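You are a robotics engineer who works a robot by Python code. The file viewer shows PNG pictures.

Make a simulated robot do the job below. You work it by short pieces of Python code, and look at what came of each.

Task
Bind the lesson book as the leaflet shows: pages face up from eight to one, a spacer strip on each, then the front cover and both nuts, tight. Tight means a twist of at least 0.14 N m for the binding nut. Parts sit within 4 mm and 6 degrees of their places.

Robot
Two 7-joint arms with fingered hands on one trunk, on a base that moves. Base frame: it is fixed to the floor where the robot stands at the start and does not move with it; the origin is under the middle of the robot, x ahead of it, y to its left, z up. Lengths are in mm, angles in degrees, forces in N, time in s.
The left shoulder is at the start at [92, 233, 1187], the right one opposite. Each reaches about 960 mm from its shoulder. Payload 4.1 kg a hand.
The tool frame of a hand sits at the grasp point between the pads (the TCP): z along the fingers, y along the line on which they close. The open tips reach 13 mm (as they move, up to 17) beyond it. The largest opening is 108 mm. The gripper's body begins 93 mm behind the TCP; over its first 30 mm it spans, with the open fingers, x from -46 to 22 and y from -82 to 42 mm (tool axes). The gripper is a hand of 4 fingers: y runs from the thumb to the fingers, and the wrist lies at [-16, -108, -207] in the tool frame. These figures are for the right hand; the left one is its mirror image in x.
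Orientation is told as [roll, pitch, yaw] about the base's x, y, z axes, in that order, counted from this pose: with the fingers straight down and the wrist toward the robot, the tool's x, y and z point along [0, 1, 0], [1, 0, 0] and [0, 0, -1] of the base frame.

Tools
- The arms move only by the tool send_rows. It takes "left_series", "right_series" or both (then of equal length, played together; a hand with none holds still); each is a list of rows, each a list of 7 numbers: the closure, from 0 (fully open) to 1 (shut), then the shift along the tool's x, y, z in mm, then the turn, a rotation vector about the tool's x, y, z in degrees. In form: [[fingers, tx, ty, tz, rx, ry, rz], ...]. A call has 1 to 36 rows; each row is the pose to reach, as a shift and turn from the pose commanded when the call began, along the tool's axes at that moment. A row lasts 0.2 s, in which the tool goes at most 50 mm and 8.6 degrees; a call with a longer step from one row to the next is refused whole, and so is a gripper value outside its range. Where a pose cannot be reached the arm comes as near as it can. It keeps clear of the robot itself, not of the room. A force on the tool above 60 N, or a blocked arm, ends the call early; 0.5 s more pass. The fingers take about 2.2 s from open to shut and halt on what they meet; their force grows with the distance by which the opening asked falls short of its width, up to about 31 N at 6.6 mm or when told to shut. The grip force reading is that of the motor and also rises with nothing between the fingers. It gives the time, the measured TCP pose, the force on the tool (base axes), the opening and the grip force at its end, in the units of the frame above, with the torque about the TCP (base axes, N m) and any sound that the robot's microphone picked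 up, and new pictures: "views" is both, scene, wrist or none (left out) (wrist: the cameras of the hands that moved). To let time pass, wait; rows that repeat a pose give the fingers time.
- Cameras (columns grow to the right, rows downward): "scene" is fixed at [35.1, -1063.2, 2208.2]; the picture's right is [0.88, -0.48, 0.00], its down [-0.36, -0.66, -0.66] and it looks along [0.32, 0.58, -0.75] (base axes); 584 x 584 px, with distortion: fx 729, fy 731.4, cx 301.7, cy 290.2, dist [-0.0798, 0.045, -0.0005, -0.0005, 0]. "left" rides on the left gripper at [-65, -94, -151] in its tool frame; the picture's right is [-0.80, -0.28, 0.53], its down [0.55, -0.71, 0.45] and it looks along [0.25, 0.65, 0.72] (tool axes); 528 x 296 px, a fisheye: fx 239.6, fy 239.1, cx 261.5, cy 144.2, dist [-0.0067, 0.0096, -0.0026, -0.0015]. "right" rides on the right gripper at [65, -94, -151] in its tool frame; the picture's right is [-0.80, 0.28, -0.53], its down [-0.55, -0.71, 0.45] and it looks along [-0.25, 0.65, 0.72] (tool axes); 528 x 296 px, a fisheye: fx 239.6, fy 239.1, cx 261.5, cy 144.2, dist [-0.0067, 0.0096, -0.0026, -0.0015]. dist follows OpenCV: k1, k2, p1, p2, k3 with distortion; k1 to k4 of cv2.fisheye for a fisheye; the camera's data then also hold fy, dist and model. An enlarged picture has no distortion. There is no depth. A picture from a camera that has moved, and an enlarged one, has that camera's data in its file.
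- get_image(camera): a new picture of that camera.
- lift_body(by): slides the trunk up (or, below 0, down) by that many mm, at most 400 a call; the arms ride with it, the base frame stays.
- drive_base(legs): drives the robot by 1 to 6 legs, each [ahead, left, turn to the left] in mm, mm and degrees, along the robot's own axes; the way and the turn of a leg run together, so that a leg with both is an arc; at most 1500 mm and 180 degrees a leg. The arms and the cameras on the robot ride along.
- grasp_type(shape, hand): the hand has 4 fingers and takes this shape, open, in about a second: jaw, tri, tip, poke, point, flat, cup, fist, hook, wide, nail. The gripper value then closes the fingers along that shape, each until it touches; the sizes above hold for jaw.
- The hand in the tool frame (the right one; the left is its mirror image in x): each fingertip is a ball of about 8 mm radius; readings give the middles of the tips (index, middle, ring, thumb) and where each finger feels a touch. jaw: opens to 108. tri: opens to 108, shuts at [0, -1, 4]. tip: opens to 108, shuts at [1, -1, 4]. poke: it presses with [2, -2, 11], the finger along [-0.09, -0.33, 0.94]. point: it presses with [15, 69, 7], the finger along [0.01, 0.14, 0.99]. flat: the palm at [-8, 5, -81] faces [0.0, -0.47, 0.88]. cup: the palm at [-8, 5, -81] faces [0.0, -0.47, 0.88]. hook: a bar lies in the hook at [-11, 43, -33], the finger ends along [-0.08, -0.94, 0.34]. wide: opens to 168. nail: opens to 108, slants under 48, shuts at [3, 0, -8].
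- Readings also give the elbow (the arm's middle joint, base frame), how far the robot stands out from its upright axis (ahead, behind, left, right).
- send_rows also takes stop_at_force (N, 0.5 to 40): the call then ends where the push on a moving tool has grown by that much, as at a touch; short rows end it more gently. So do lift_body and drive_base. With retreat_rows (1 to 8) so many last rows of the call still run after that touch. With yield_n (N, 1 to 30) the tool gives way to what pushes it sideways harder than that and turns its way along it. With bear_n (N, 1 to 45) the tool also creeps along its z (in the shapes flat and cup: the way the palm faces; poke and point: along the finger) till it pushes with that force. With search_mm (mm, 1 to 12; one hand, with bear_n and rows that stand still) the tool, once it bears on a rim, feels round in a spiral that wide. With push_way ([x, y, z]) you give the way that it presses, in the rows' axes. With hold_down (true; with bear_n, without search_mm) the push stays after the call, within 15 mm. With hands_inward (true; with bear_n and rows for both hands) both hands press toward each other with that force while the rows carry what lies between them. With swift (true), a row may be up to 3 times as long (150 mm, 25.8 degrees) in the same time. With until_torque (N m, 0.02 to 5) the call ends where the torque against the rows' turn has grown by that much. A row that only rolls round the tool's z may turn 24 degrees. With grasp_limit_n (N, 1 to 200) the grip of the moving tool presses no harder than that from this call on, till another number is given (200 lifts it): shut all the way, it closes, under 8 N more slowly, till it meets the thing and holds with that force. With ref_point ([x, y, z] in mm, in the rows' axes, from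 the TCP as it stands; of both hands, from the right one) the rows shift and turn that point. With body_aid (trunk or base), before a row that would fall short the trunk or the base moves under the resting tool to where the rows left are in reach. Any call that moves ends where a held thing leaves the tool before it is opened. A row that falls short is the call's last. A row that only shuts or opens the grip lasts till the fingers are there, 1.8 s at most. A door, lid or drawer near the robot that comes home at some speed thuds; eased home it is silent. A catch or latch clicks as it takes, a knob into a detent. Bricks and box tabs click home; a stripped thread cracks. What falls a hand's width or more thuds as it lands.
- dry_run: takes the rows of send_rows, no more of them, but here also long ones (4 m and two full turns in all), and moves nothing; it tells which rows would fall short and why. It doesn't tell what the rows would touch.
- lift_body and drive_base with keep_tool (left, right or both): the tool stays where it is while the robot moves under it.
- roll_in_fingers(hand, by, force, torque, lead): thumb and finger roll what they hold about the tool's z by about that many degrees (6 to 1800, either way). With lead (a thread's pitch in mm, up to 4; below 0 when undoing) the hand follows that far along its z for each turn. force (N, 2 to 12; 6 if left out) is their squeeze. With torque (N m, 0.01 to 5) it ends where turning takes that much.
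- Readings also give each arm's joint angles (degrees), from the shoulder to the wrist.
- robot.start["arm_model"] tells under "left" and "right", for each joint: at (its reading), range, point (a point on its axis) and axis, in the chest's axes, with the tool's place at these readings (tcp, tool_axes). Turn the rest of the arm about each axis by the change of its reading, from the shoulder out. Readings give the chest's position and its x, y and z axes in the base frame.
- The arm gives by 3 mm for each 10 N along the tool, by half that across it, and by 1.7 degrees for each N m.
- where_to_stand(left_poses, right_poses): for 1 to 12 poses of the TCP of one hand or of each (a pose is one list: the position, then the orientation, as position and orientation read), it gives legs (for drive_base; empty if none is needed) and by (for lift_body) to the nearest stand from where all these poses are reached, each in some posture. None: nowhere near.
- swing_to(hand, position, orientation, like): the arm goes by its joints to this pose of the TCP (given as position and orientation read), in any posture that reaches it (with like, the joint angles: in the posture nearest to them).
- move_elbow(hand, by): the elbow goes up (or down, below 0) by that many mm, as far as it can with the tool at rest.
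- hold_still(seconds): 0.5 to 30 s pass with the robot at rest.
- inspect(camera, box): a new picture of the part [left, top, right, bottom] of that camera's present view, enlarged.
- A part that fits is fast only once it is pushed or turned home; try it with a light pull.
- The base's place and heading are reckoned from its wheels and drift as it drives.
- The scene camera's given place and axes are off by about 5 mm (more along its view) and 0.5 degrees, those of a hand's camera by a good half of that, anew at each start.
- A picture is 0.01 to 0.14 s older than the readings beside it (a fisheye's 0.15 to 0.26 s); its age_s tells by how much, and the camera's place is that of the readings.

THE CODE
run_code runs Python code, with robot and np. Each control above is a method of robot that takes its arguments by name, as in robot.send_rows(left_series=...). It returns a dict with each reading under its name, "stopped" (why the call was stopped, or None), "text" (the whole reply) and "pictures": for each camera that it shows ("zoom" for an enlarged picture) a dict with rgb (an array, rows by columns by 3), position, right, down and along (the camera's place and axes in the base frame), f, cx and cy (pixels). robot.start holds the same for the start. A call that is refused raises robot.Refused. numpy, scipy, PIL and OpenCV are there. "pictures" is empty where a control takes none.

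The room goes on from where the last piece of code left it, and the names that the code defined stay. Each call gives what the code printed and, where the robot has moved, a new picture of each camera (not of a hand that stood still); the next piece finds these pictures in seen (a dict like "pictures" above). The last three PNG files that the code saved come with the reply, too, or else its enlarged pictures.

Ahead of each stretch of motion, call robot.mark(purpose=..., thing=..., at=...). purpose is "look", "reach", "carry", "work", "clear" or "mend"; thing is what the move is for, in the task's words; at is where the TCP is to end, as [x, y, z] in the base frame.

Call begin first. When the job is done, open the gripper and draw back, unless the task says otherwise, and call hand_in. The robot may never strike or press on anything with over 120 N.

Request:
begin()

```text
The code runs in /workdir/runs/start0.
time_s: 0.0
left_position: [627.5, 47.5, 1107.7]
left_orientation: [0.0, 0.1, 0.1]
left_contact_force: [-0.3, -0.6, 0.8]
left_ft_torque: [0.01, -0.02, -0.01]
left_opening: 107.6
left_gripper_force: 0.0
left_shape: jaw
left_fingertips: [[-8.5, 61.5, 4.0], [9.6, 60.9, 4.2], [28.1, 62.6, 0.5], [7.4, -61.1, 1.5]]
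left_joint angles: [84.5, 44.9, -59.2, 118.8, 61.5, -98.9, 85.6]
left_elbow: [439.9, 383.4, 1214.5]
right_position: [546.0, -380.2, 1103.4]
right_orientation: [0.2, 0.1, 0.0]
right_contact_force: [-0.6, 0.6, 0.2]
right_ft_torque: [0.04, -0.02, -0.02]
right_opening: 107.7
right_gripper_force: 0.1
right_shape: jaw
right_fingertips: [[9.2, 61.1, 4.3], [-10.1, 62.1, 3.9], [-28.2, 62.3, -0.7], [-6.8, -60.8, 2.5]]
right_joint angles: [41.0, 85.7, -12.2, 110.3, -100.7, 83.8, -146.9]
right_elbow: [206.2, -601.7, 1192.5]
trunk travel left (down, up): [-675.0, 265.0]
robot x, y, heading: [-2.5, 0.4, 0.2]
stands out: [710.0, 289.0, 453.0, 678.0]
chest position: [4.8, -0.9, 1168.9]
chest axes: [[1.0, 0.0, -0.0039], [0.0, 1.0, 0.0014], [0.0039, -0.0014, 1.0]]
at 0 s; pictures: scene, right, left
```

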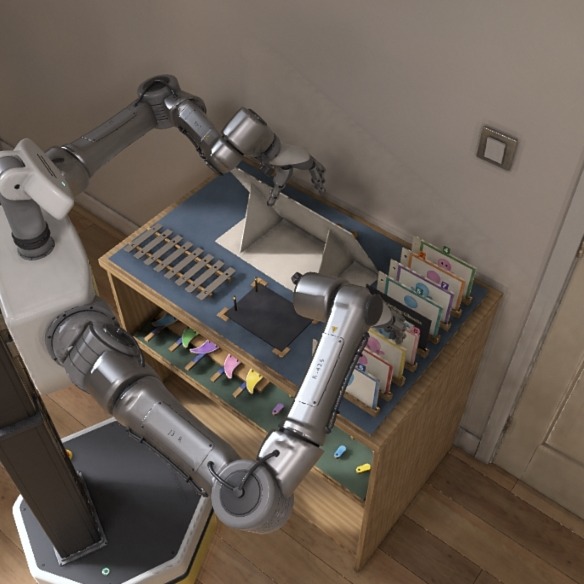

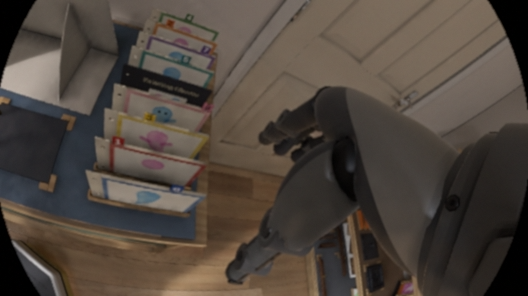

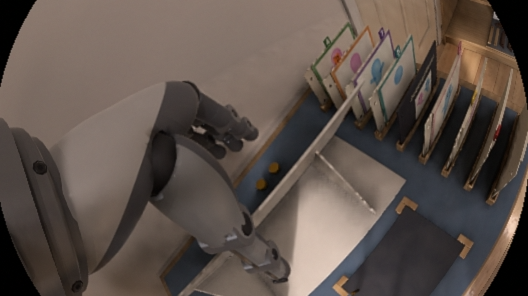

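```python
import json
print(robot.start.keys())
for k,v in robot.start['pictures'].items():
    print(k, {kk:(vv if kk!='rgb' else vv.shape) for kk,vv in v.items()})
print(json.dumps(robot.start['arm_model'],default=str))
r=robot.inspect(camera='scene',box=[90,150,330,390])
r=robot.inspect(camera='scene',box=[310,220,510,420])
r=robot.inspect(camera='scene',box=[200,150,400,350])
print(r['text'])
```

```text
dict_keys(['stopped', 'text', 'time_s', 'left_position', 'left_orientation', 'left_contact_force', 'left_ft_torque', 'left_opening', 'left_gripper_force', 'left_shape', 'left_fingertips', 'left_joint angles', 'left_elbow', 'right_position', 'right_orientation', 'right_contact_force', 'right_ft_torque', 'right_opening', 'right_gripper_force', 'right_shape', 'right_fingertips', 'right_joint angles', 'right_elbow', 'trunk travel left (down, up)', 'robot x, y, heading', 'stands out', 'chest position', 'chest axes', 'pictures', 'arm_model'])
scene {'position': array([   35.1, -1063.2,  2208.2]), 'right': array([ 0.8776, -0.4794,  0.    ]), 'down': array([-0.3585, -0.6563, -0.6638]), 'along': array([ 0.3182,  0.5826, -0.7479]), 'f': 729.0, 'cx': 301.7, 'cy': 290.2, 'fy': 731.4, 'dist': array([-0.0798,  0.045 , -0.0005, -0.0005,  0.    ]), 'model': 'radial', 'age_s': 0.093, 'rgb': (584, 584, 3)}
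right {'position': array([ 454.2, -314.8, 1254.9]), 'right': array([ 0.284 , -0.7993,  0.5296]), 'down': array([-0.7062, -0.548 , -0.4483]), 'along': array([ 0.6486, -0.2467, -0.7201]), 'f': 239.6, 'cx': 261.5, 'cy': 144.2, 'fy': 239.1, 'dist': array([-0.0067,  0.0096, -0.0026, -0.0015]), 'model': 'fisheye', 'age_s': 0.186, 'rgb': (296, 528, 3)}
left {'position': array([ 534.8,  -18.7, 1258.7]), 'right': array([-0.2839, -0.7972, -0.5328]), 'down': array([-0.7062,  0.5497, -0.4462]), 'along': array([ 0.6486,  0.2496, -0.7191]), 'f': 239.6, 'cx': 261.5, 'cy': 144.2, 'fy': 239.1, 'dist': array([-0.0067,  0.0096, -0.0026, -0.0015]), 'model': 'fisheye', 'age_s': 0.196, 'rgb': (296, 528, 3)}
{"left": {"at": [84.48, 44.92, -59.24, 118.79, 61.52, -98.9, 85.56], "range": [[-66.0, 170.0], [-23.0, 147.0], [-147.0, 147.0], [2.0, 144.0], [-164.0, 164.0], [-115.0, 115.0], [-172.0, 172.0]], "point": [[65.4, 167.3, 0.3], [87.0, 235.1, 19.1], [188.2, 289.0, 25.9], [438.3, 387.6, 48.9], [465.9, 283.4, 72.1], [510.1, 67.5, 149.9], [543.5, 67.4, 106.2]], "axis": [[0.0012, -0.9557, -0.2942], [0.0924, -0.2928, 0.9517], [-0.8808, -0.4697, -0.059], [0.158, -0.1742, -0.9719], [0.0332, 0.9847, -0.1711], [-0.7921, -0.0785, -0.6053], [-0.6072, 0.0013, 0.7945]], "slides": [false, false, false, false, false, false, false], "tcp": [619.8, 51.0, -56.3], "tool_axes": [[-0.0001, 1.0, -0.0018], [1.0, 0.0001, 0.0068], [0.0068, -0.0018, -1.0]]}, "right": {"at": [41.02, 85.74, -12.17, 110.3, -100.72, 83.8, -146.93], "range": [[-66.0, 170.0], [-23.0, 147.0], [-147.0, 147.0], [2.0, 144.0], [-164.0, 164.0], [-115.0, 115.0], [-172.0, 172.0]], "point": [[65.4, -164.1, 0.8], [79.7, -236.1, 6.0], [107.2, -347.6, 7.6], [198.8, -600.8, 25.6], [292.2, -569.7, 75.2], [427.3, -393.2, 147.6], [460.7, -393.3, 103.9]], "axis":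 [[-0.0012, -0.9549, 0.2968], [-0.752, -0.1948, -0.6297], [0.2399, -0.9707, 0.0138], [-0.4417, -0.0965, 0.892], [0.7276, 0.5432, 0.419], [-0.4336, 0.8375, -0.3327], [0.6071, -0.0014, -0.7947]], "slides": [false, false, false, false, false, false, false], "tcp": [536.9, -377.4, -58.7], "tool_axes": [[0.0001, 1.0, -0.0017], [1.0, -0.0001, 0.0066], [0.0066, -0.0017, -1.0]]}}
2.91 times; it has an f, cx and cy of its own
at 0 s; pictures: 002_zoom.png, 003_zoom.png, 004_zoom.png
```

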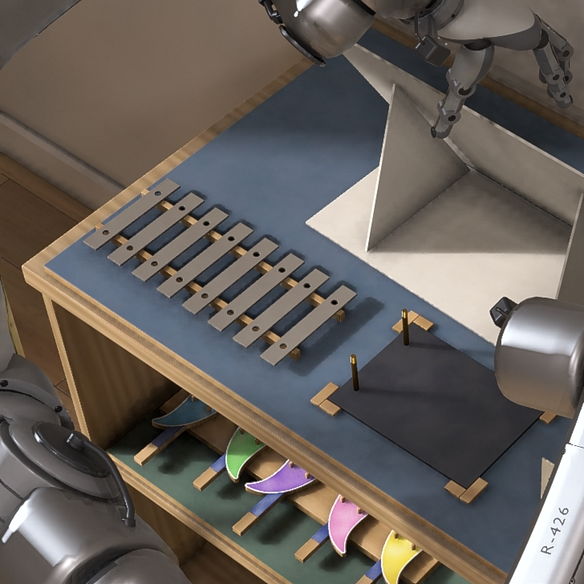

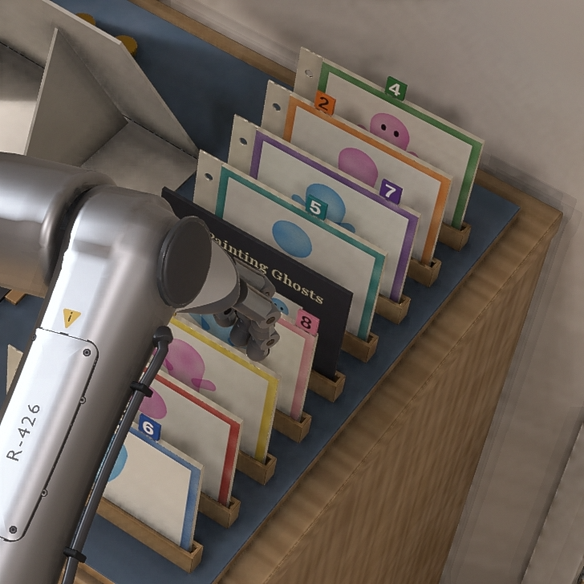

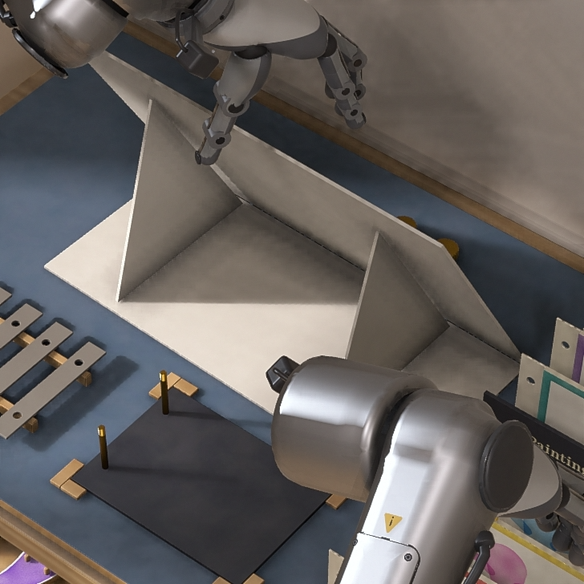

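```python
r=robot.inspect(camera='left',box=[140,100,340,296])
r=robot.inspect(camera='left',box=[280,0,528,220])
r=robot.inspect(camera='right',box=[0,0,240,260])
print(r['text'])
print({kk:(vv if kk!='rgb' else vv.shape) for kk,vv in r['pictures']['zoom'].items()})
```

```text
0.51 times; it has an f, cx and cy of its own
{'position': array([ 454.2, -314.8, 1254.9]), 'right': array([ 0.284 , -0.7993,  0.5296]), 'down': array([-0.7062, -0.548 , -0.4483]), 'along': array([ 0.6486, -0.2467, -0.7201]), 'f': 123.1, 'cx': 263.8, 'cy': 263.8, 'age_s': 0.186, 'rgb': (528, 528, 3)}
at 0 s; pictures: 005_zoom.png, 006_zoom.png, 007_zoom.png
```

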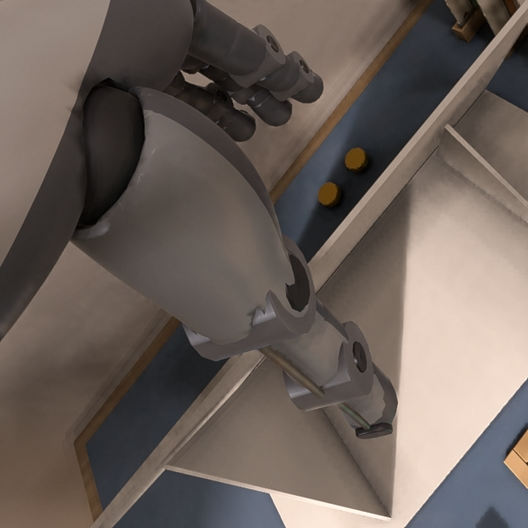

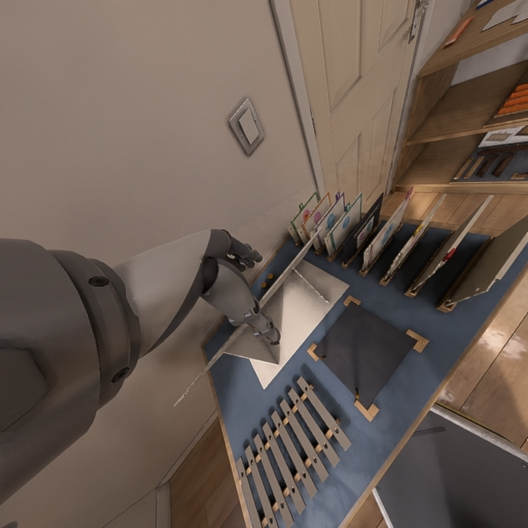

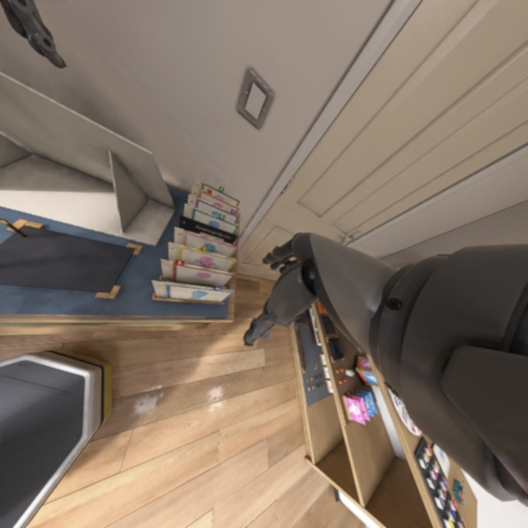

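```python
import cv2
from PIL import Image, ImageDraw
from scipy.spatial.transform import Rotation as Rot
from scipy.optimize import least_squares
np.set_printoptions(precision=2,suppress=True,linewidth=150)
def camR(c): 
    R=np.array([c['right'],c['down'],c['along']],float)
    u,s,vt=np.linalg.svd(R); return u@vt
def proj(c,P):
    P=np.atleast_2d(np.array(P,float)); q=(P-np.array(c['position']))@camR(c).T
    x=q[:,0]/q[:,2]; y=q[:,1]/q[:,2]
    m=c.get('model'); f=c['f']; fy=c.get('fy',f)
    if m=='radial':
        k1,k2,p1,p2,k3=c['dist']; r2=x*x+y*y; s=1+k1*r2+k2*r2**2+k3*r2**3
        x,y=x*s+2*p1*x*y+p2*(r2+2*x*x), y*s+p1*(r2+2*y*y)+2*p2*x*y
    elif m=='fisheye':
        rr=np.hypot(q[:,0],q[:,1]); th=np.arctan2(rr,q[:,2]); k=c['dist']
        td=th*(1+k[0]*th**2+k[1]*th**4+k[2]*th**6+k[3]*th**8)
        x=q[:,0]/np.maximum(rr,1e-9)*td; y=q[:,1]/np.maximum(rr,1e-9)*td
    return np.stack([f*x+c['cx'],fy*y+c['cy']],1)
def ray(c,uv):
    f=c['f']; fy=c.get('fy',f); x=(uv[0]-c['cx'])/f; y=(uv[1]-c['cy'])/fy; m=c.get('model')
    if m=='radial':
        p=cv2.undistortPoints(np.array([[[x,y]]],float),np.eye(3),np.array(c['dist'],float))[0,0]; d=np.array([p[0],p[1],1])
    elif m=='fisheye':
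        td=np.hypot(x,y); th=td; k=c['dist']
        for _ in range(20): th=td/(1+k[0]*th**2+k[1]*th**4+k[2]*th**6+k[3]*th**8)
        d=np.array([x/max(td,1e-9)*np.sin(th),y/max(td,1e-9)*np.sin(th),np.cos(th)])
    else: d=np.array([x,y,1.])
    d=camR(c).T@d; return np.array(c['position'],float),d/np.linalg.norm(d)
def onz(c,uv,z):
    o,d=ray(c,uv); return o+d*(z-o[2])/d[2]
def onplane(c,uv,p0,n):
    o,d=ray(c,uv); n=np.array(n,float); return o+d*((np.array(p0)-o)@n)/(d@n)
def tri(obs):
    A=np.zeros((3,3)); b=np.zeros(3); rs=[ray(c,uv) for c,uv in obs]
    for o,d in rs:
        M=np.eye(3)-np.outer(d,d); A+=M; b+=M@o
    p=np.linalg.solve(A,b); return p,[round(float(np.linalg.norm(np.cross(p-o,d))),1) for o,d in rs]
def zoom(cam,box): return robot.inspect(camera=cam,box=[int(b) for b in box])['pictures']['zoom']
def show(c,name,scale=2,pts=None,crop=None,grid=0,gain=1.0):
    a=c['rgb'] if isinstance(c,dict) else c
    a=np.clip(a.astype(float)*gain,0,255).astype(np.uint8)
    x0,y0=0,0
    if crop: x0,y0,x1,y1=[int(v) for v in crop]; a=a[y0:y1,x0:x1]
    im=Image.fromarray(a).resize((int(a.shape[1]*scale),int(a.shape[0]*scale)),Image.BICUBIC); d=ImageDraw.Draw(im)
    T=lambda u,v:((u-x0+.5)*scale-.5,(v-y0+.5)*scale-.5)
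    if grid:
        for u in range((x0//grid+1)*grid,x0+a.shape[1],grid):
            X=T(u,0)[0]; d.line([X,0,X,8],fill=(255,255,0)); d.text((X+2,8),str(u),fill=(255,255,0))
            for v in range((y0//grid+1)*grid,y0+a.shape[0],grid):
                X,Y=T(u,v); d.point([X,Y],fill=(255,255,0)); d.line([X-1,Y,X+1,Y],fill=(255,255,0)); d.line([X,Y-1,X,Y+1],fill=(255,255,0))
        for v in range((y0//grid+1)*grid,y0+a.shape[0],grid):
            Y=T(0,v)[1]; d.line([0,Y,8,Y],fill=(255,255,0)); d.text((10,Y-5),str(v),fill=(255,255,0))
    if pts is not None:
        for u,v in pts:
            X,Y=T(u,v); d.line([X-4,Y,X+4,Y],fill=(255,0,0)); d.line([X,Y-4,X,Y+4],fill=(255,0,0))
    im.save(name)
S0=robot.start['pictures']
Z={}
Z['s_jig']=zoom('scene',[215,265,315,365])
Z['l_jig']=zoom('left',[320,186,480,296])
Z['r_jig']=zoom('right',[20,70,140,200])
for k in Z: print(k,Z[k]['f'],Z[k]['cx'],Z[k]['cy'],Z[k]['along'],Z[k]['rgb'].shape); show(Z[k],k+'.png',scale=1.7,grid=50)
```

```text
s_jig 4252.0 506.3 147.4 [ 0.32  0.58 -0.75] (584, 584, 3)
l_jig 372.9 -94.0 13.8 [ 0.65  0.25 -0.72] (528, 528, 3)
r_jig 465.6 787.0 296.4 [ 0.65 -0.25 -0.72] (528, 528, 3)
at 0 s; pictures: s_jig.png, l_jig.png, r_jig.png
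```

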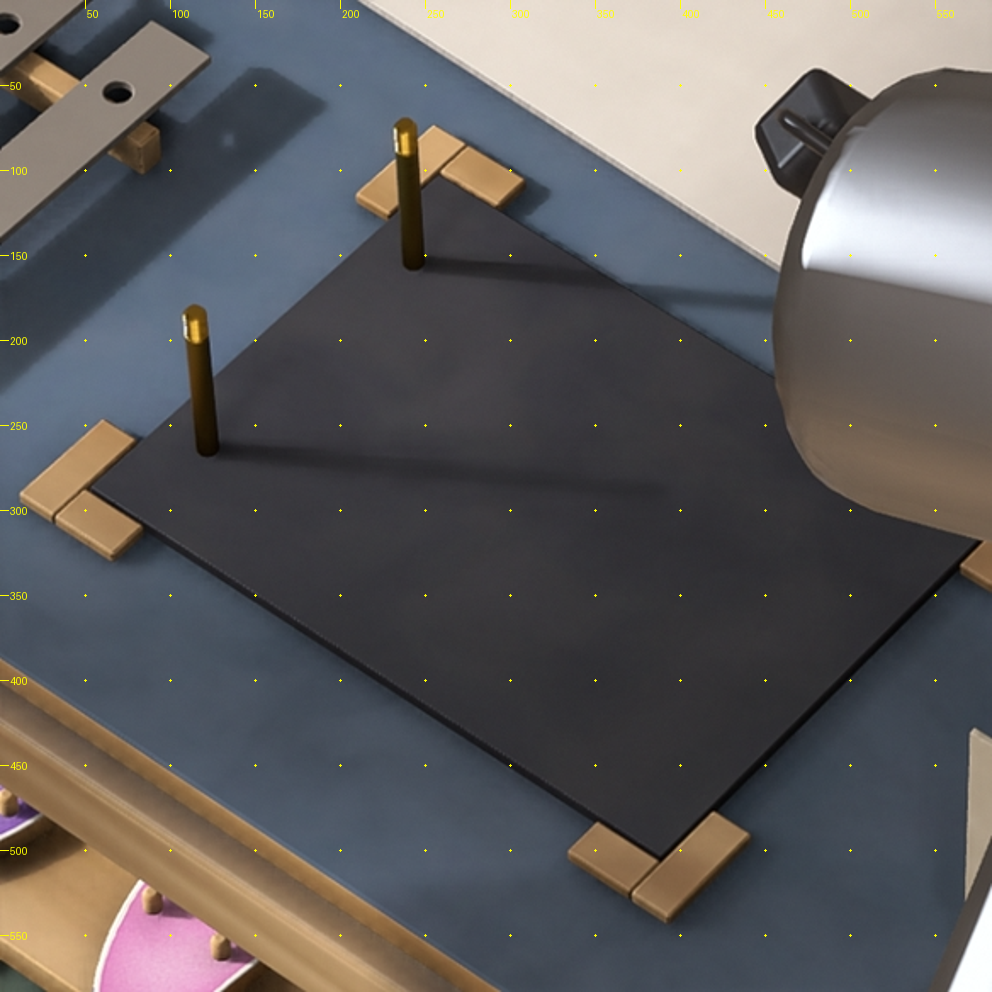

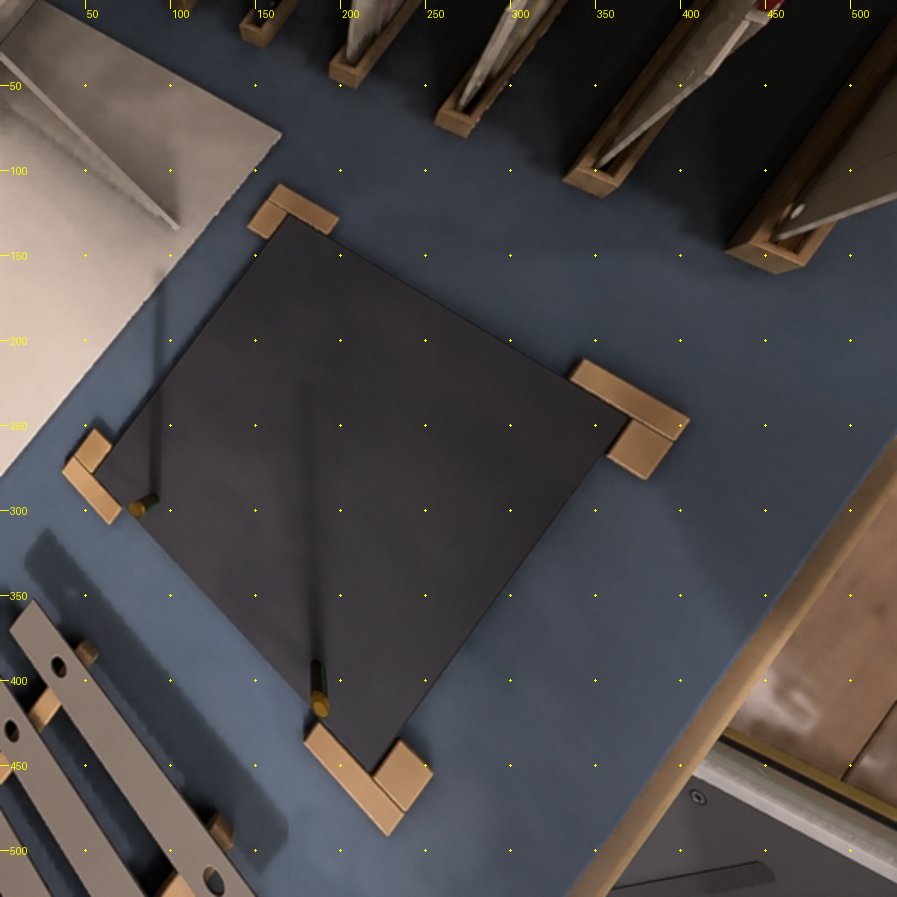

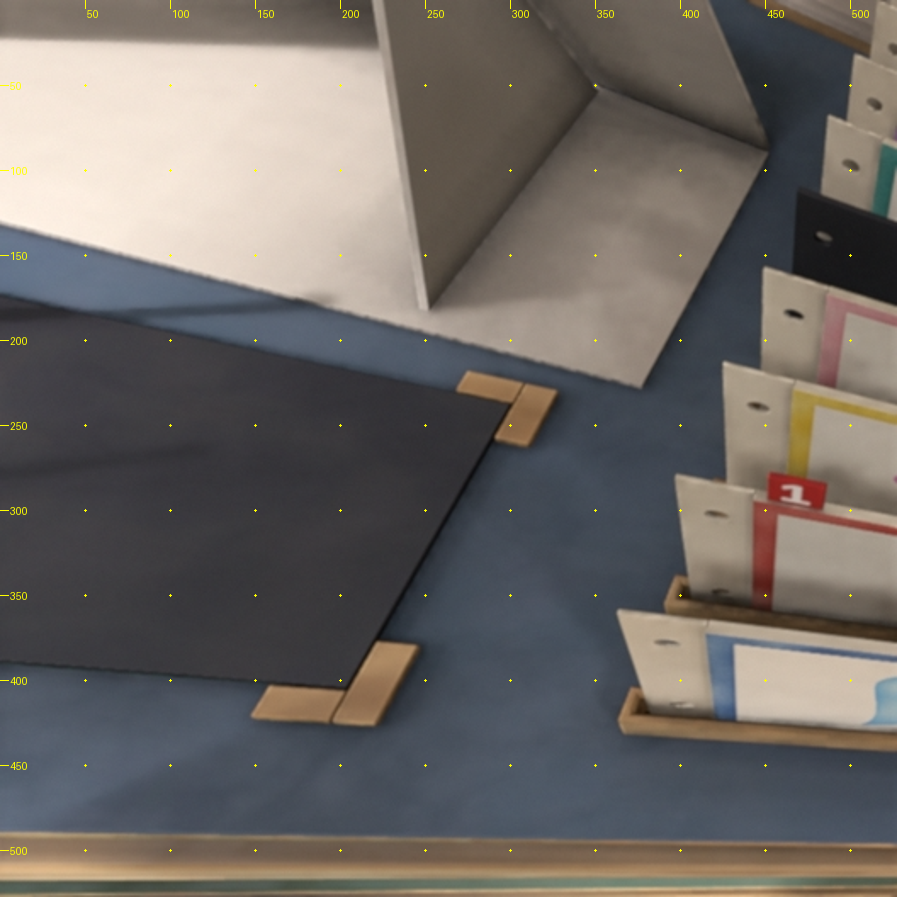

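```python
def u(p,s=1.7): return ((p[0]+.5)/s-.5,(p[1]+.5)/s-.5)
s,l,rr=Z['s_jig'],Z['l_jig'],Z['r_jig']
print('NR outer',tri([(s,u((669,917))),(l,u((689,419))),(rr,u((376,724)))]))
print('NR outer lr',tri([(l,u((689,419))),(rr,u((376,724)))]))
print('FR outer lr',tri([(l,u((280,184))),(rr,u((557,390)))]))
print('NL outer',tri([(s,u((20,494))),(l,u((388,834)))]))
print('FL outer',tri([(s,u((435,126))),(l,u((63,470)))]))
print('NR cov',tri([(s,u((661,855))),(l,u((630,417))),(rr,u((347,688)))]))
print('FR cov',tri([(l,u((289,213))),(rr,u((511,402)))]))
print('NL cov',tri([(s,u((90,486))),(l,u((372,775)))]))
print('FL cov',tri([(s,u((446,174))),(l,u((93,474)))]))
print('post near top',tri([(s,u((195,310))),(l,u((320,708)))]))
print('post near base',tri([(s,u((207,449))),(l,u((317,665)))]))
print('post far top',tri([(s,u((405,123))),(l,u((137,508)))]))
print('post far base',tri([(s,u((413,263))),(l,u((153,499)))]))
Z['s_rack1']=zoom('scene',[380,228,485,333])
Z['s_rack2']=zoom('scene',[325,315,435,425])
Z['r_rack']=zoom('right',[85,5,225,145])
for k in ['s_rack1','s_rack2','r_rack']: print(k,Z[k]['f']); show(Z[k],k+'.png',scale=1.7,grid=50)
```

```text
NR outer (array([ 487.61, -142.52,  811.98]), [2.1, 2.4, 2.2])
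NR outer lr (array([ 487.98, -143.32,  808.23]), [1.7, 1.7])
FR outer lr (array([634.89, -79.58, 808.36]), [2.4, 2.4])
NL outer (array([405.99,  49.93, 814.4 ]), [2.5, 2.5])
FL outer (array([552.03, 111.66, 816.32]), [1.9, 1.9])
NR cov (array([ 494.02, -126.5 ,  813.3 ]), [2.4, 2.4, 2.5])
FR cov (array([619.2 , -73.08, 808.73]), [2.4, 2.4])
NL cov (array([421.77,  43.37, 815.76]), [2.0, 2.0])
FL cov (array([546.22,  96.1 , 815.94]), [0.7, 0.7])
post near top (array([453.36,  40.86, 868.08]), [1.8, 1.8])
post near base (array([453.67,  41.26, 814.14]), [2.6, 2.6])
post far top (array([526.04,  70.49, 870.2 ]), [2.1, 2.1])
post far base (array([526.29,  72.92, 814.64]), [1.8, 1.8])
s_rack1 4016.0
s_rack2 3842.8
r_rack 573.5
at 0 s; pictures: s_rack1.png, s_rack2.png, r_rack.png
```

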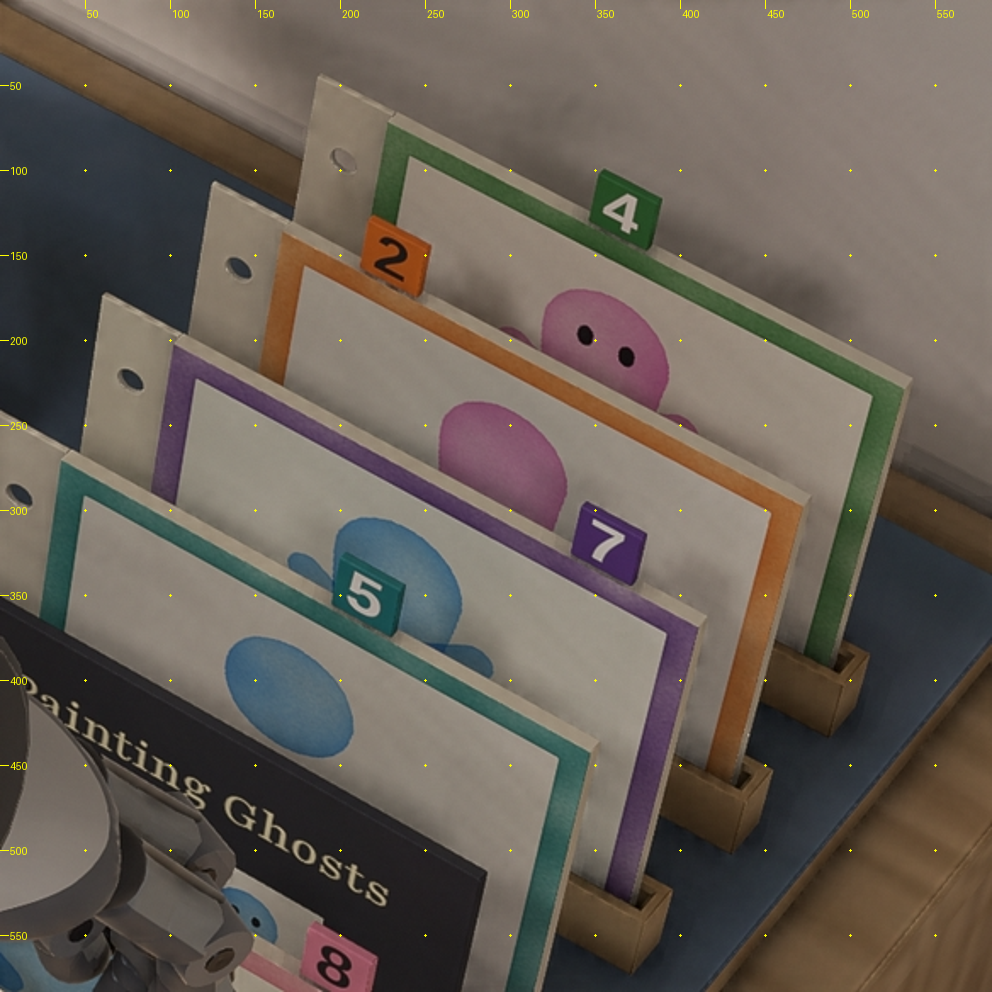

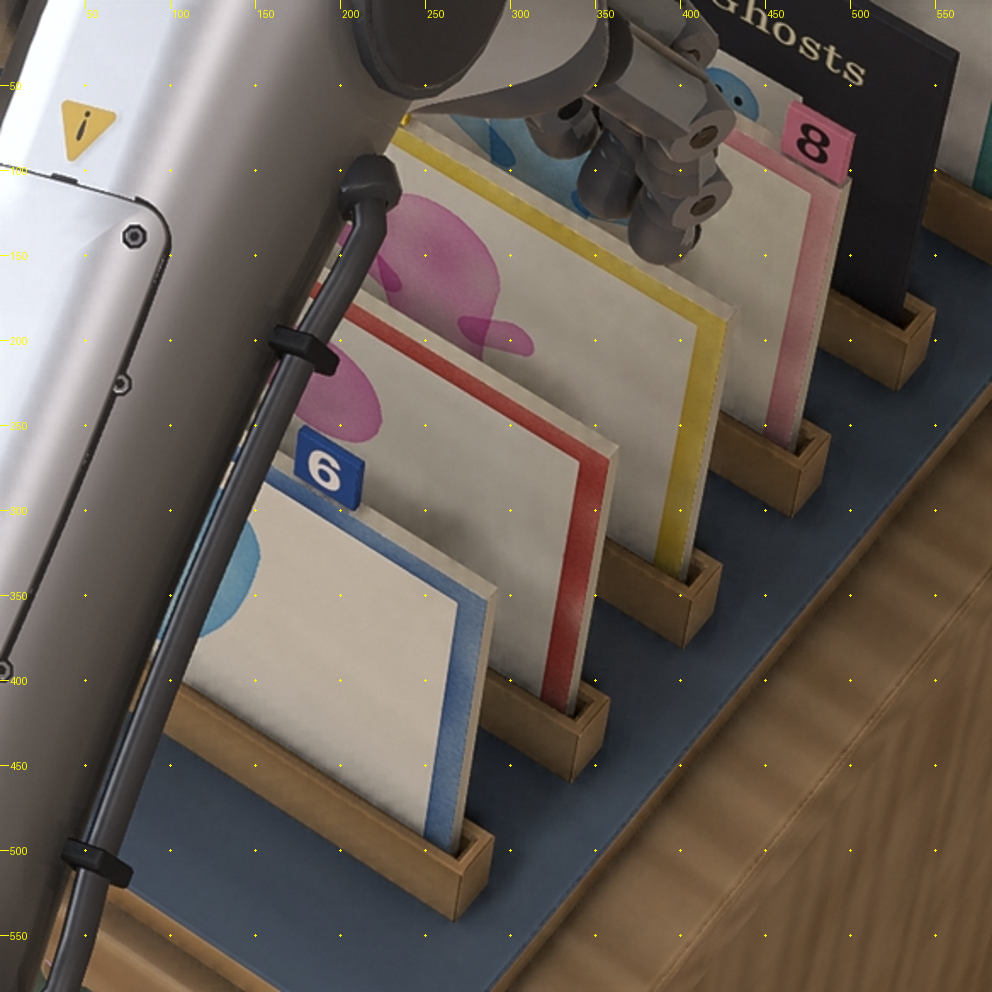

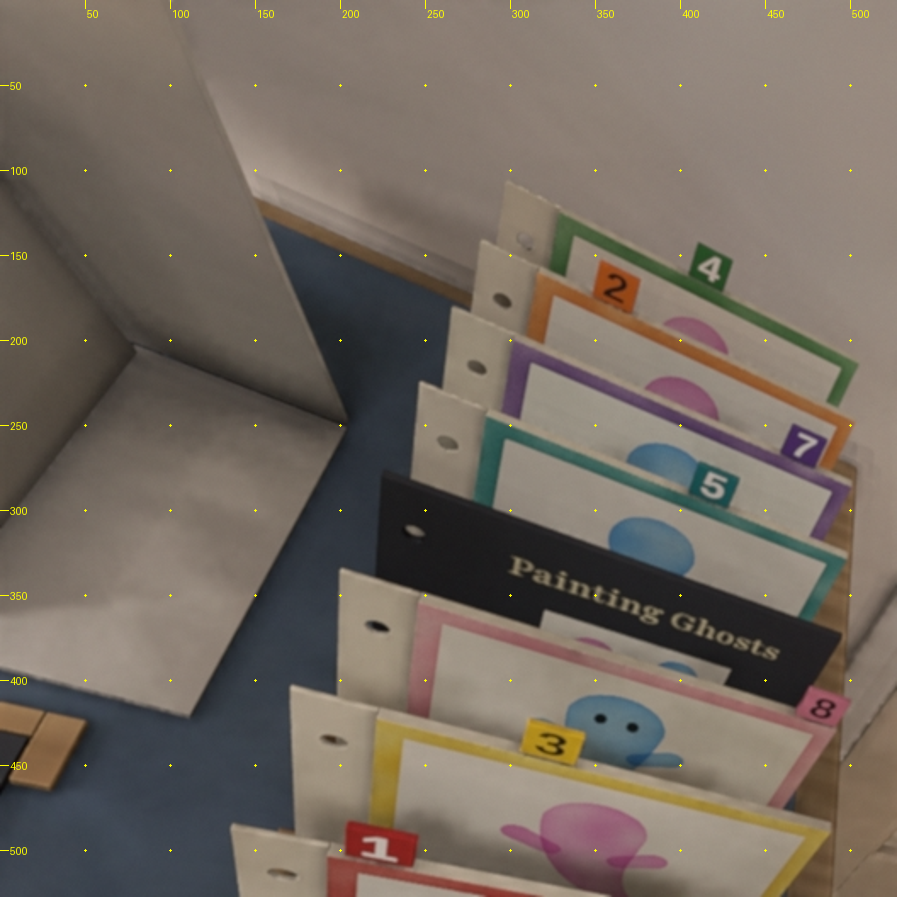

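```python
Z['s_str']=zoom('scene',[120,205,240,325])
Z['s_stand']=zoom('scene',[205,150,405,350])
Z['l_nuts']=zoom('left',[230,110,380,260])
for k in ['s_str','s_stand','l_nuts']: print(k,Z[k]['f']); show(Z[k],k+'.png',scale=1.7,grid=50)
```

```text
s_str 3520.4
s_stand 2119.6
l_nuts 714.8
at 0 s; pictures: s_str.png, s_stand.png, l_nuts.png
```

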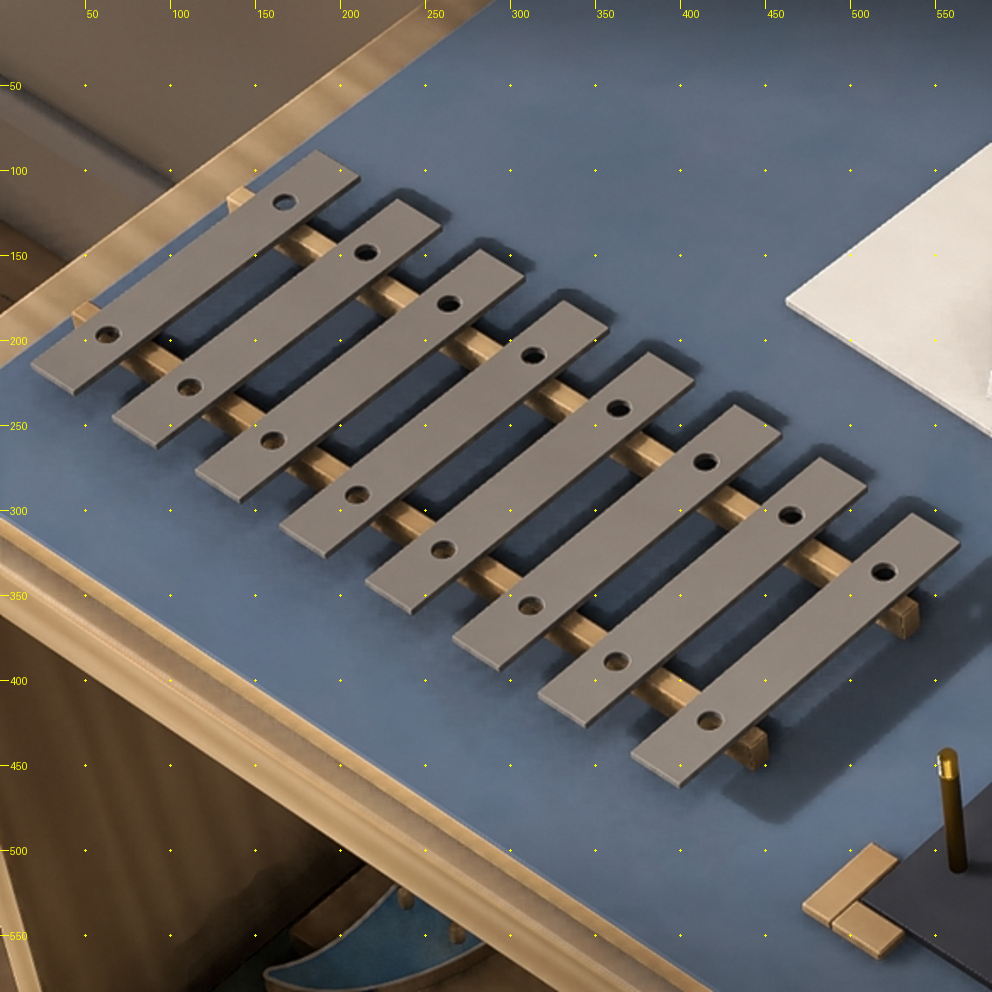

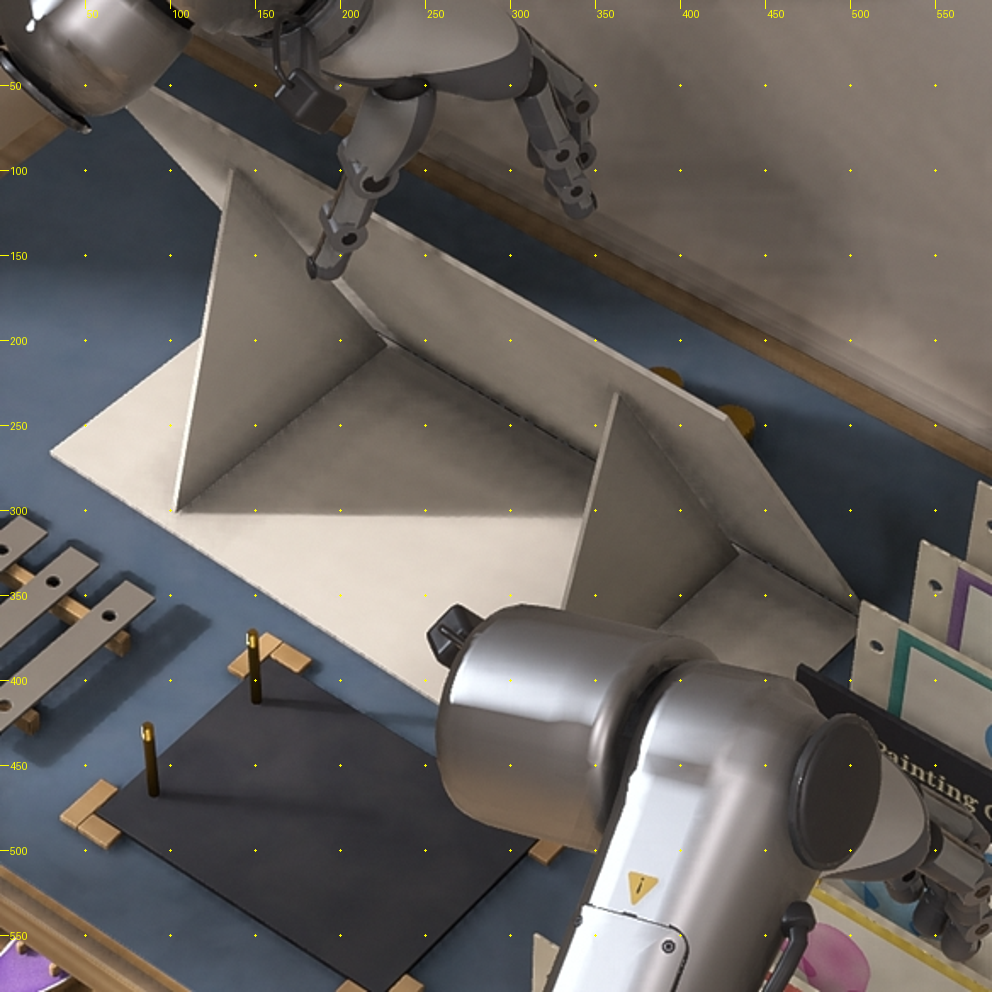

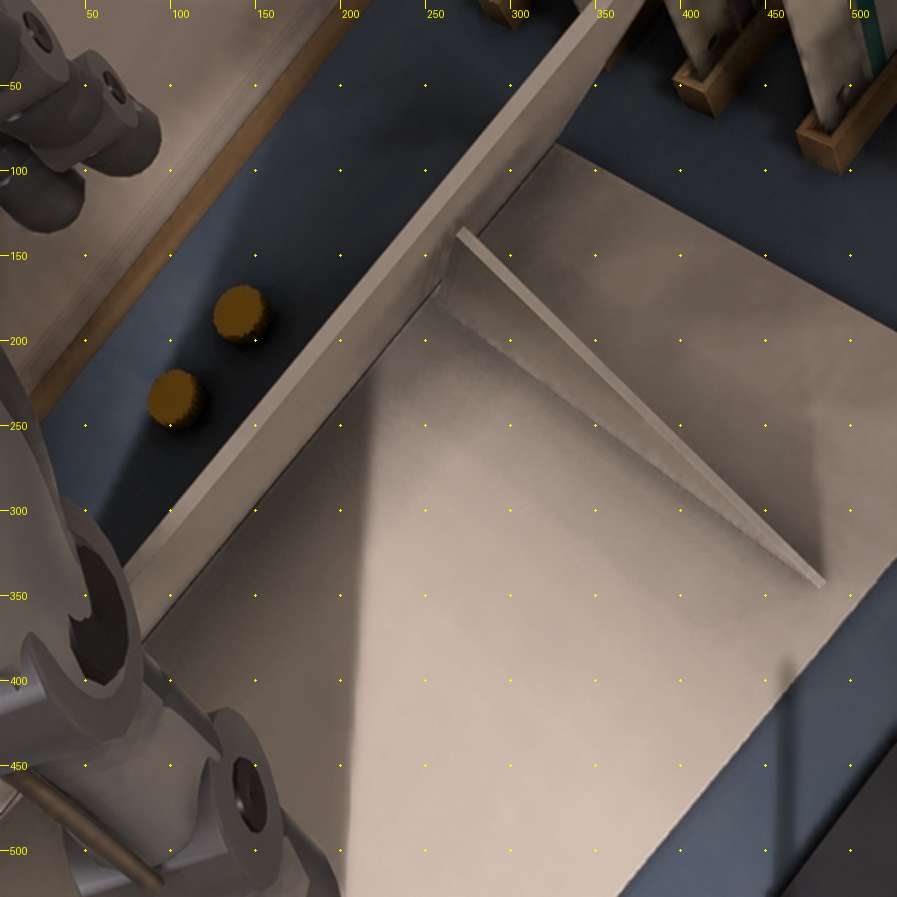

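```python
TH=np.radians(22.8); U=np.array([np.cos(TH),np.sin(TH),0]); V=np.array([-np.sin(TH),np.cos(TH),0]); W=np.array([0,0,1.])
O=np.array([490.,56.,0])
def T(p): p=np.array(p)-O; return np.array([p@U,p@V,p[2]])
def B(t): return O+t[0]*U+t[1]*V+t[2]*W
zt=811
s=Z['s_jig']
for n,p in [('NL',(90,486)),('NR',(661,855)),('FL',(446,174)),('pn',(207,449)),('pf',(413,263))]: print(n,T(onz(s,u(p),zt+3)))
s=Z['s_str']
print('rail foot',T(onz(s,u((753,769)),zt)),T(onz(s,u((904,638)),zt)))
f0=onz(s,u((753,769)),zt); print('rail top',T(onplane(s,u((751,747)),f0,V)),T(onplane(s,u((766,733)),f0,V)))
zs=zt+19
for p in [(631,754),(680,785),(960,543),(912,513),(709,720),(883,571),(538,693),(586,724),(867,485),(820,457),(616,661),(791,515),(107,334),(284,201)]: print(p,T(onz(s,u(p),zs)))
print('tri strip',[T(tri([(s,u(a)),(Z['l_jig'],u(b))])[0]) for a,b in [((883,571),(58,667)),((709,720),(214,880)),((960,543),(35,599)),((912,513),(9,629))]])
print('table near edge',T(onz(s,u((0,518)),zt)),T(onz(s,u((712,991)),zt)),T(onz(s,u((0,570)),zt)),T(onz(s,u((620,991)),zt)))
s=Z['s_stand']
for n,p in [('plate NL',(51,452)),('rib L foot',(177,512)),('rib L back',(388,342)),('rib R back',(738,548)),('plate FR',(858,616)),('back edge',(991,478)),('back edge2',(470,210)),('wall',(991,450))]: print(n,T(onz(s,u(p),zt+2)))
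pl=onz(s,u((177,512)),zt+2); print('rib L top',T(onplane(s,u((232,169)),pl,V)))
pr=onz(s,u((858,616)),zt+2); print('panel TR',T(onplane(s,u((726,414)),pr,V)))
print('nuts',T(tri([(s,u((735,418))),(Z['l_nuts'],u((240,311)))])[0]),T(tri([(s,u((666,380))),(Z['l_nuts'],u((175,397)))])[0]))
for p in [(240,311),(175,397),(214,315),(266,307)]: print(T(onz(Z['l_nuts'],u(p),zt+14)))
s=Z['s_rack1']; r_=Z['r_rack']
for n,a,b in [('4 TL',(320,75),(507,181)),('2 TL',(213,182),(482,240)),('7 TL',(104,293),(452,307)),('4 TR',(910,382),(857,364)),('2 TR',(809,499),(854,421)),('7 TR',(705,619),(851,484)),('5 TR',(597,746),(847,555)),('C TR',(486,874),(842,634)),('4 hole',(343,160),(525,241)),('2 hole',(238,268),(502,300)),('7 hole',(131,380),(477,366)),('5 hole',(19,495),(447,442))]:
    p,e=tri([(s,u(a)),(r_,u(b))]); print(n,T(p),e)
s=Z['s_rack2']
for p in [(455,920),(571,782),(683,647),(791,517),(897,390)]: print('slot foot',T(onz(s,u(p),zt)))
s=Z['s_rack1']
for p in [(631,974),(733,853),(830,736)]: print('slot foot',T(onz(s,u(p),zt)))
print('right edge',T(onz(Z['s_rack2'],u((991,378)),zt)),T(onz(Z['s_rack2'],u((490,991)),zt)))
```

```text
NL [-67.4   17.89 814.  ]
NR [ -66.91 -167.46  814.  ]
FL [ 68.26  17.05 814.  ]
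pn [-40.11   3.07 814.  ]
pf [ 39.51   3.49 814.  ]
rail foot [-48.25  81.3  811.  ] [ 21.36  81.7  811.  ]
rail top [-47.8   81.3  820.93] [-41.01  81.3  821.42]
(631, 754) [-78.  101.9 830. ]
(680, 785) [-77.74  81.49 830.  ]
(960, 543) [ 50.46  82.46 830.  ]
(912, 513) [ 50.68 103.08 830.  ]
(709, 720) [-53.06  92.85 830.  ]
(883, 571) [ 26.41  93.3  830.  ]
(538, 693) [-77.85 141.77 830.  ]
(586, 724) [-77.78 121.24 830.  ]
(867, 485) [ 50.84 122.54 830.  ]
(820, 457) [ 50.61 142.68 830.  ]
(616, 661) [-53.28 132.26 830.  ]
(791, 515) [ 26.14 132.47 830.  ]
(107, 334) [-53.29 362.28 830.  ]
(284, 201) [ 26.35 362.81 830.  ]
tri strip [array([ 28.91,  93.28, 826.69]), array([-50.42,  92.48, 825.96]), array([ 52.3 ,  81.51, 828.06]), array([ 53.53, 103.37, 826.25])]
table near edge [-120.97  343.75  811.  ] [-120.19   30.33  811.  ] [-136.42  326.59  811.  ] [-137.36   51.87  811.  ]
plate NL [108.35 212.89 813.  ]
rib L foot [117.02 127.76 813.  ]
rib L back [292.49 124.22 813.  ]
rib R back [ 284.63 -126.    813.  ]
plate FR [ 283.69 -204.76  813.  ]
back edge [ 414.01 -203.09  813.  ]
back edge2 [410.25 158.88 813.  ]
wall [ 432.34 -191.11  813.  ]
rib L top [ 177.94  127.76 1013.47]
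panel TR [ 143.07 -204.76 1066.66]
nuts [351.99 -74.05 827.13] [352.42 -25.81 826.04]
[353.06 -73.94 825.  ]
[351.48 -25.56 825.  ]
[363.37 -64.93 825.  ]
[343.   -82.72 825.  ]
4 TL [ 356.2  -254.86  926.  ] [1.9, 1.9]
2 TL [ 302.65 -255.55  927.39] [2.1, 2.1]
7 TL [ 251.08 -255.47  926.69] [2.2, 2.2]
4 TR [ 354.35 -435.28  925.34] [2.6, 2.6]
2 TR [ 300.94 -435.83  927.19] [2.3, 2.3]
7 TR [ 247.61 -436.44  929.33] [2.1, 2.1]
5 TR [ 194.45 -437.04  930.62] [1.7, 1.7]
C TR [ 142.1  -437.36  931.8 ] [1.5, 1.5]
4 hole [ 354.91 -266.23  901.69] [2.0, 2.0]
2 hole [ 301.61 -266.91  903.02] [2.0, 2.0]
7 hole [ 248.08 -268.05  904.84] [1.9, 1.9]
5 hole [ 194.94 -268.54  905.76] [2.0, 2.0]
slot foot [ -76.02 -446.21  811.  ]
slot foot [ -24.69 -446.09  811.  ]
slot foot [  26.97 -445.69  811.  ]
slot foot [  78.36 -445.31  811.  ]
slot foot [ 130.26 -445.03  811.  ]
slot foot [ 233.13 -444.45  811.  ]
slot foot [ 285.18 -444.38  811.  ]
slot foot [ 336.77 -443.97  811.  ]
right edge [ 149.1  -462.37  811.  ] [ -87.3  -464.44  811.  ]
at 0 s; pictures: none, as the robot has not moved
```

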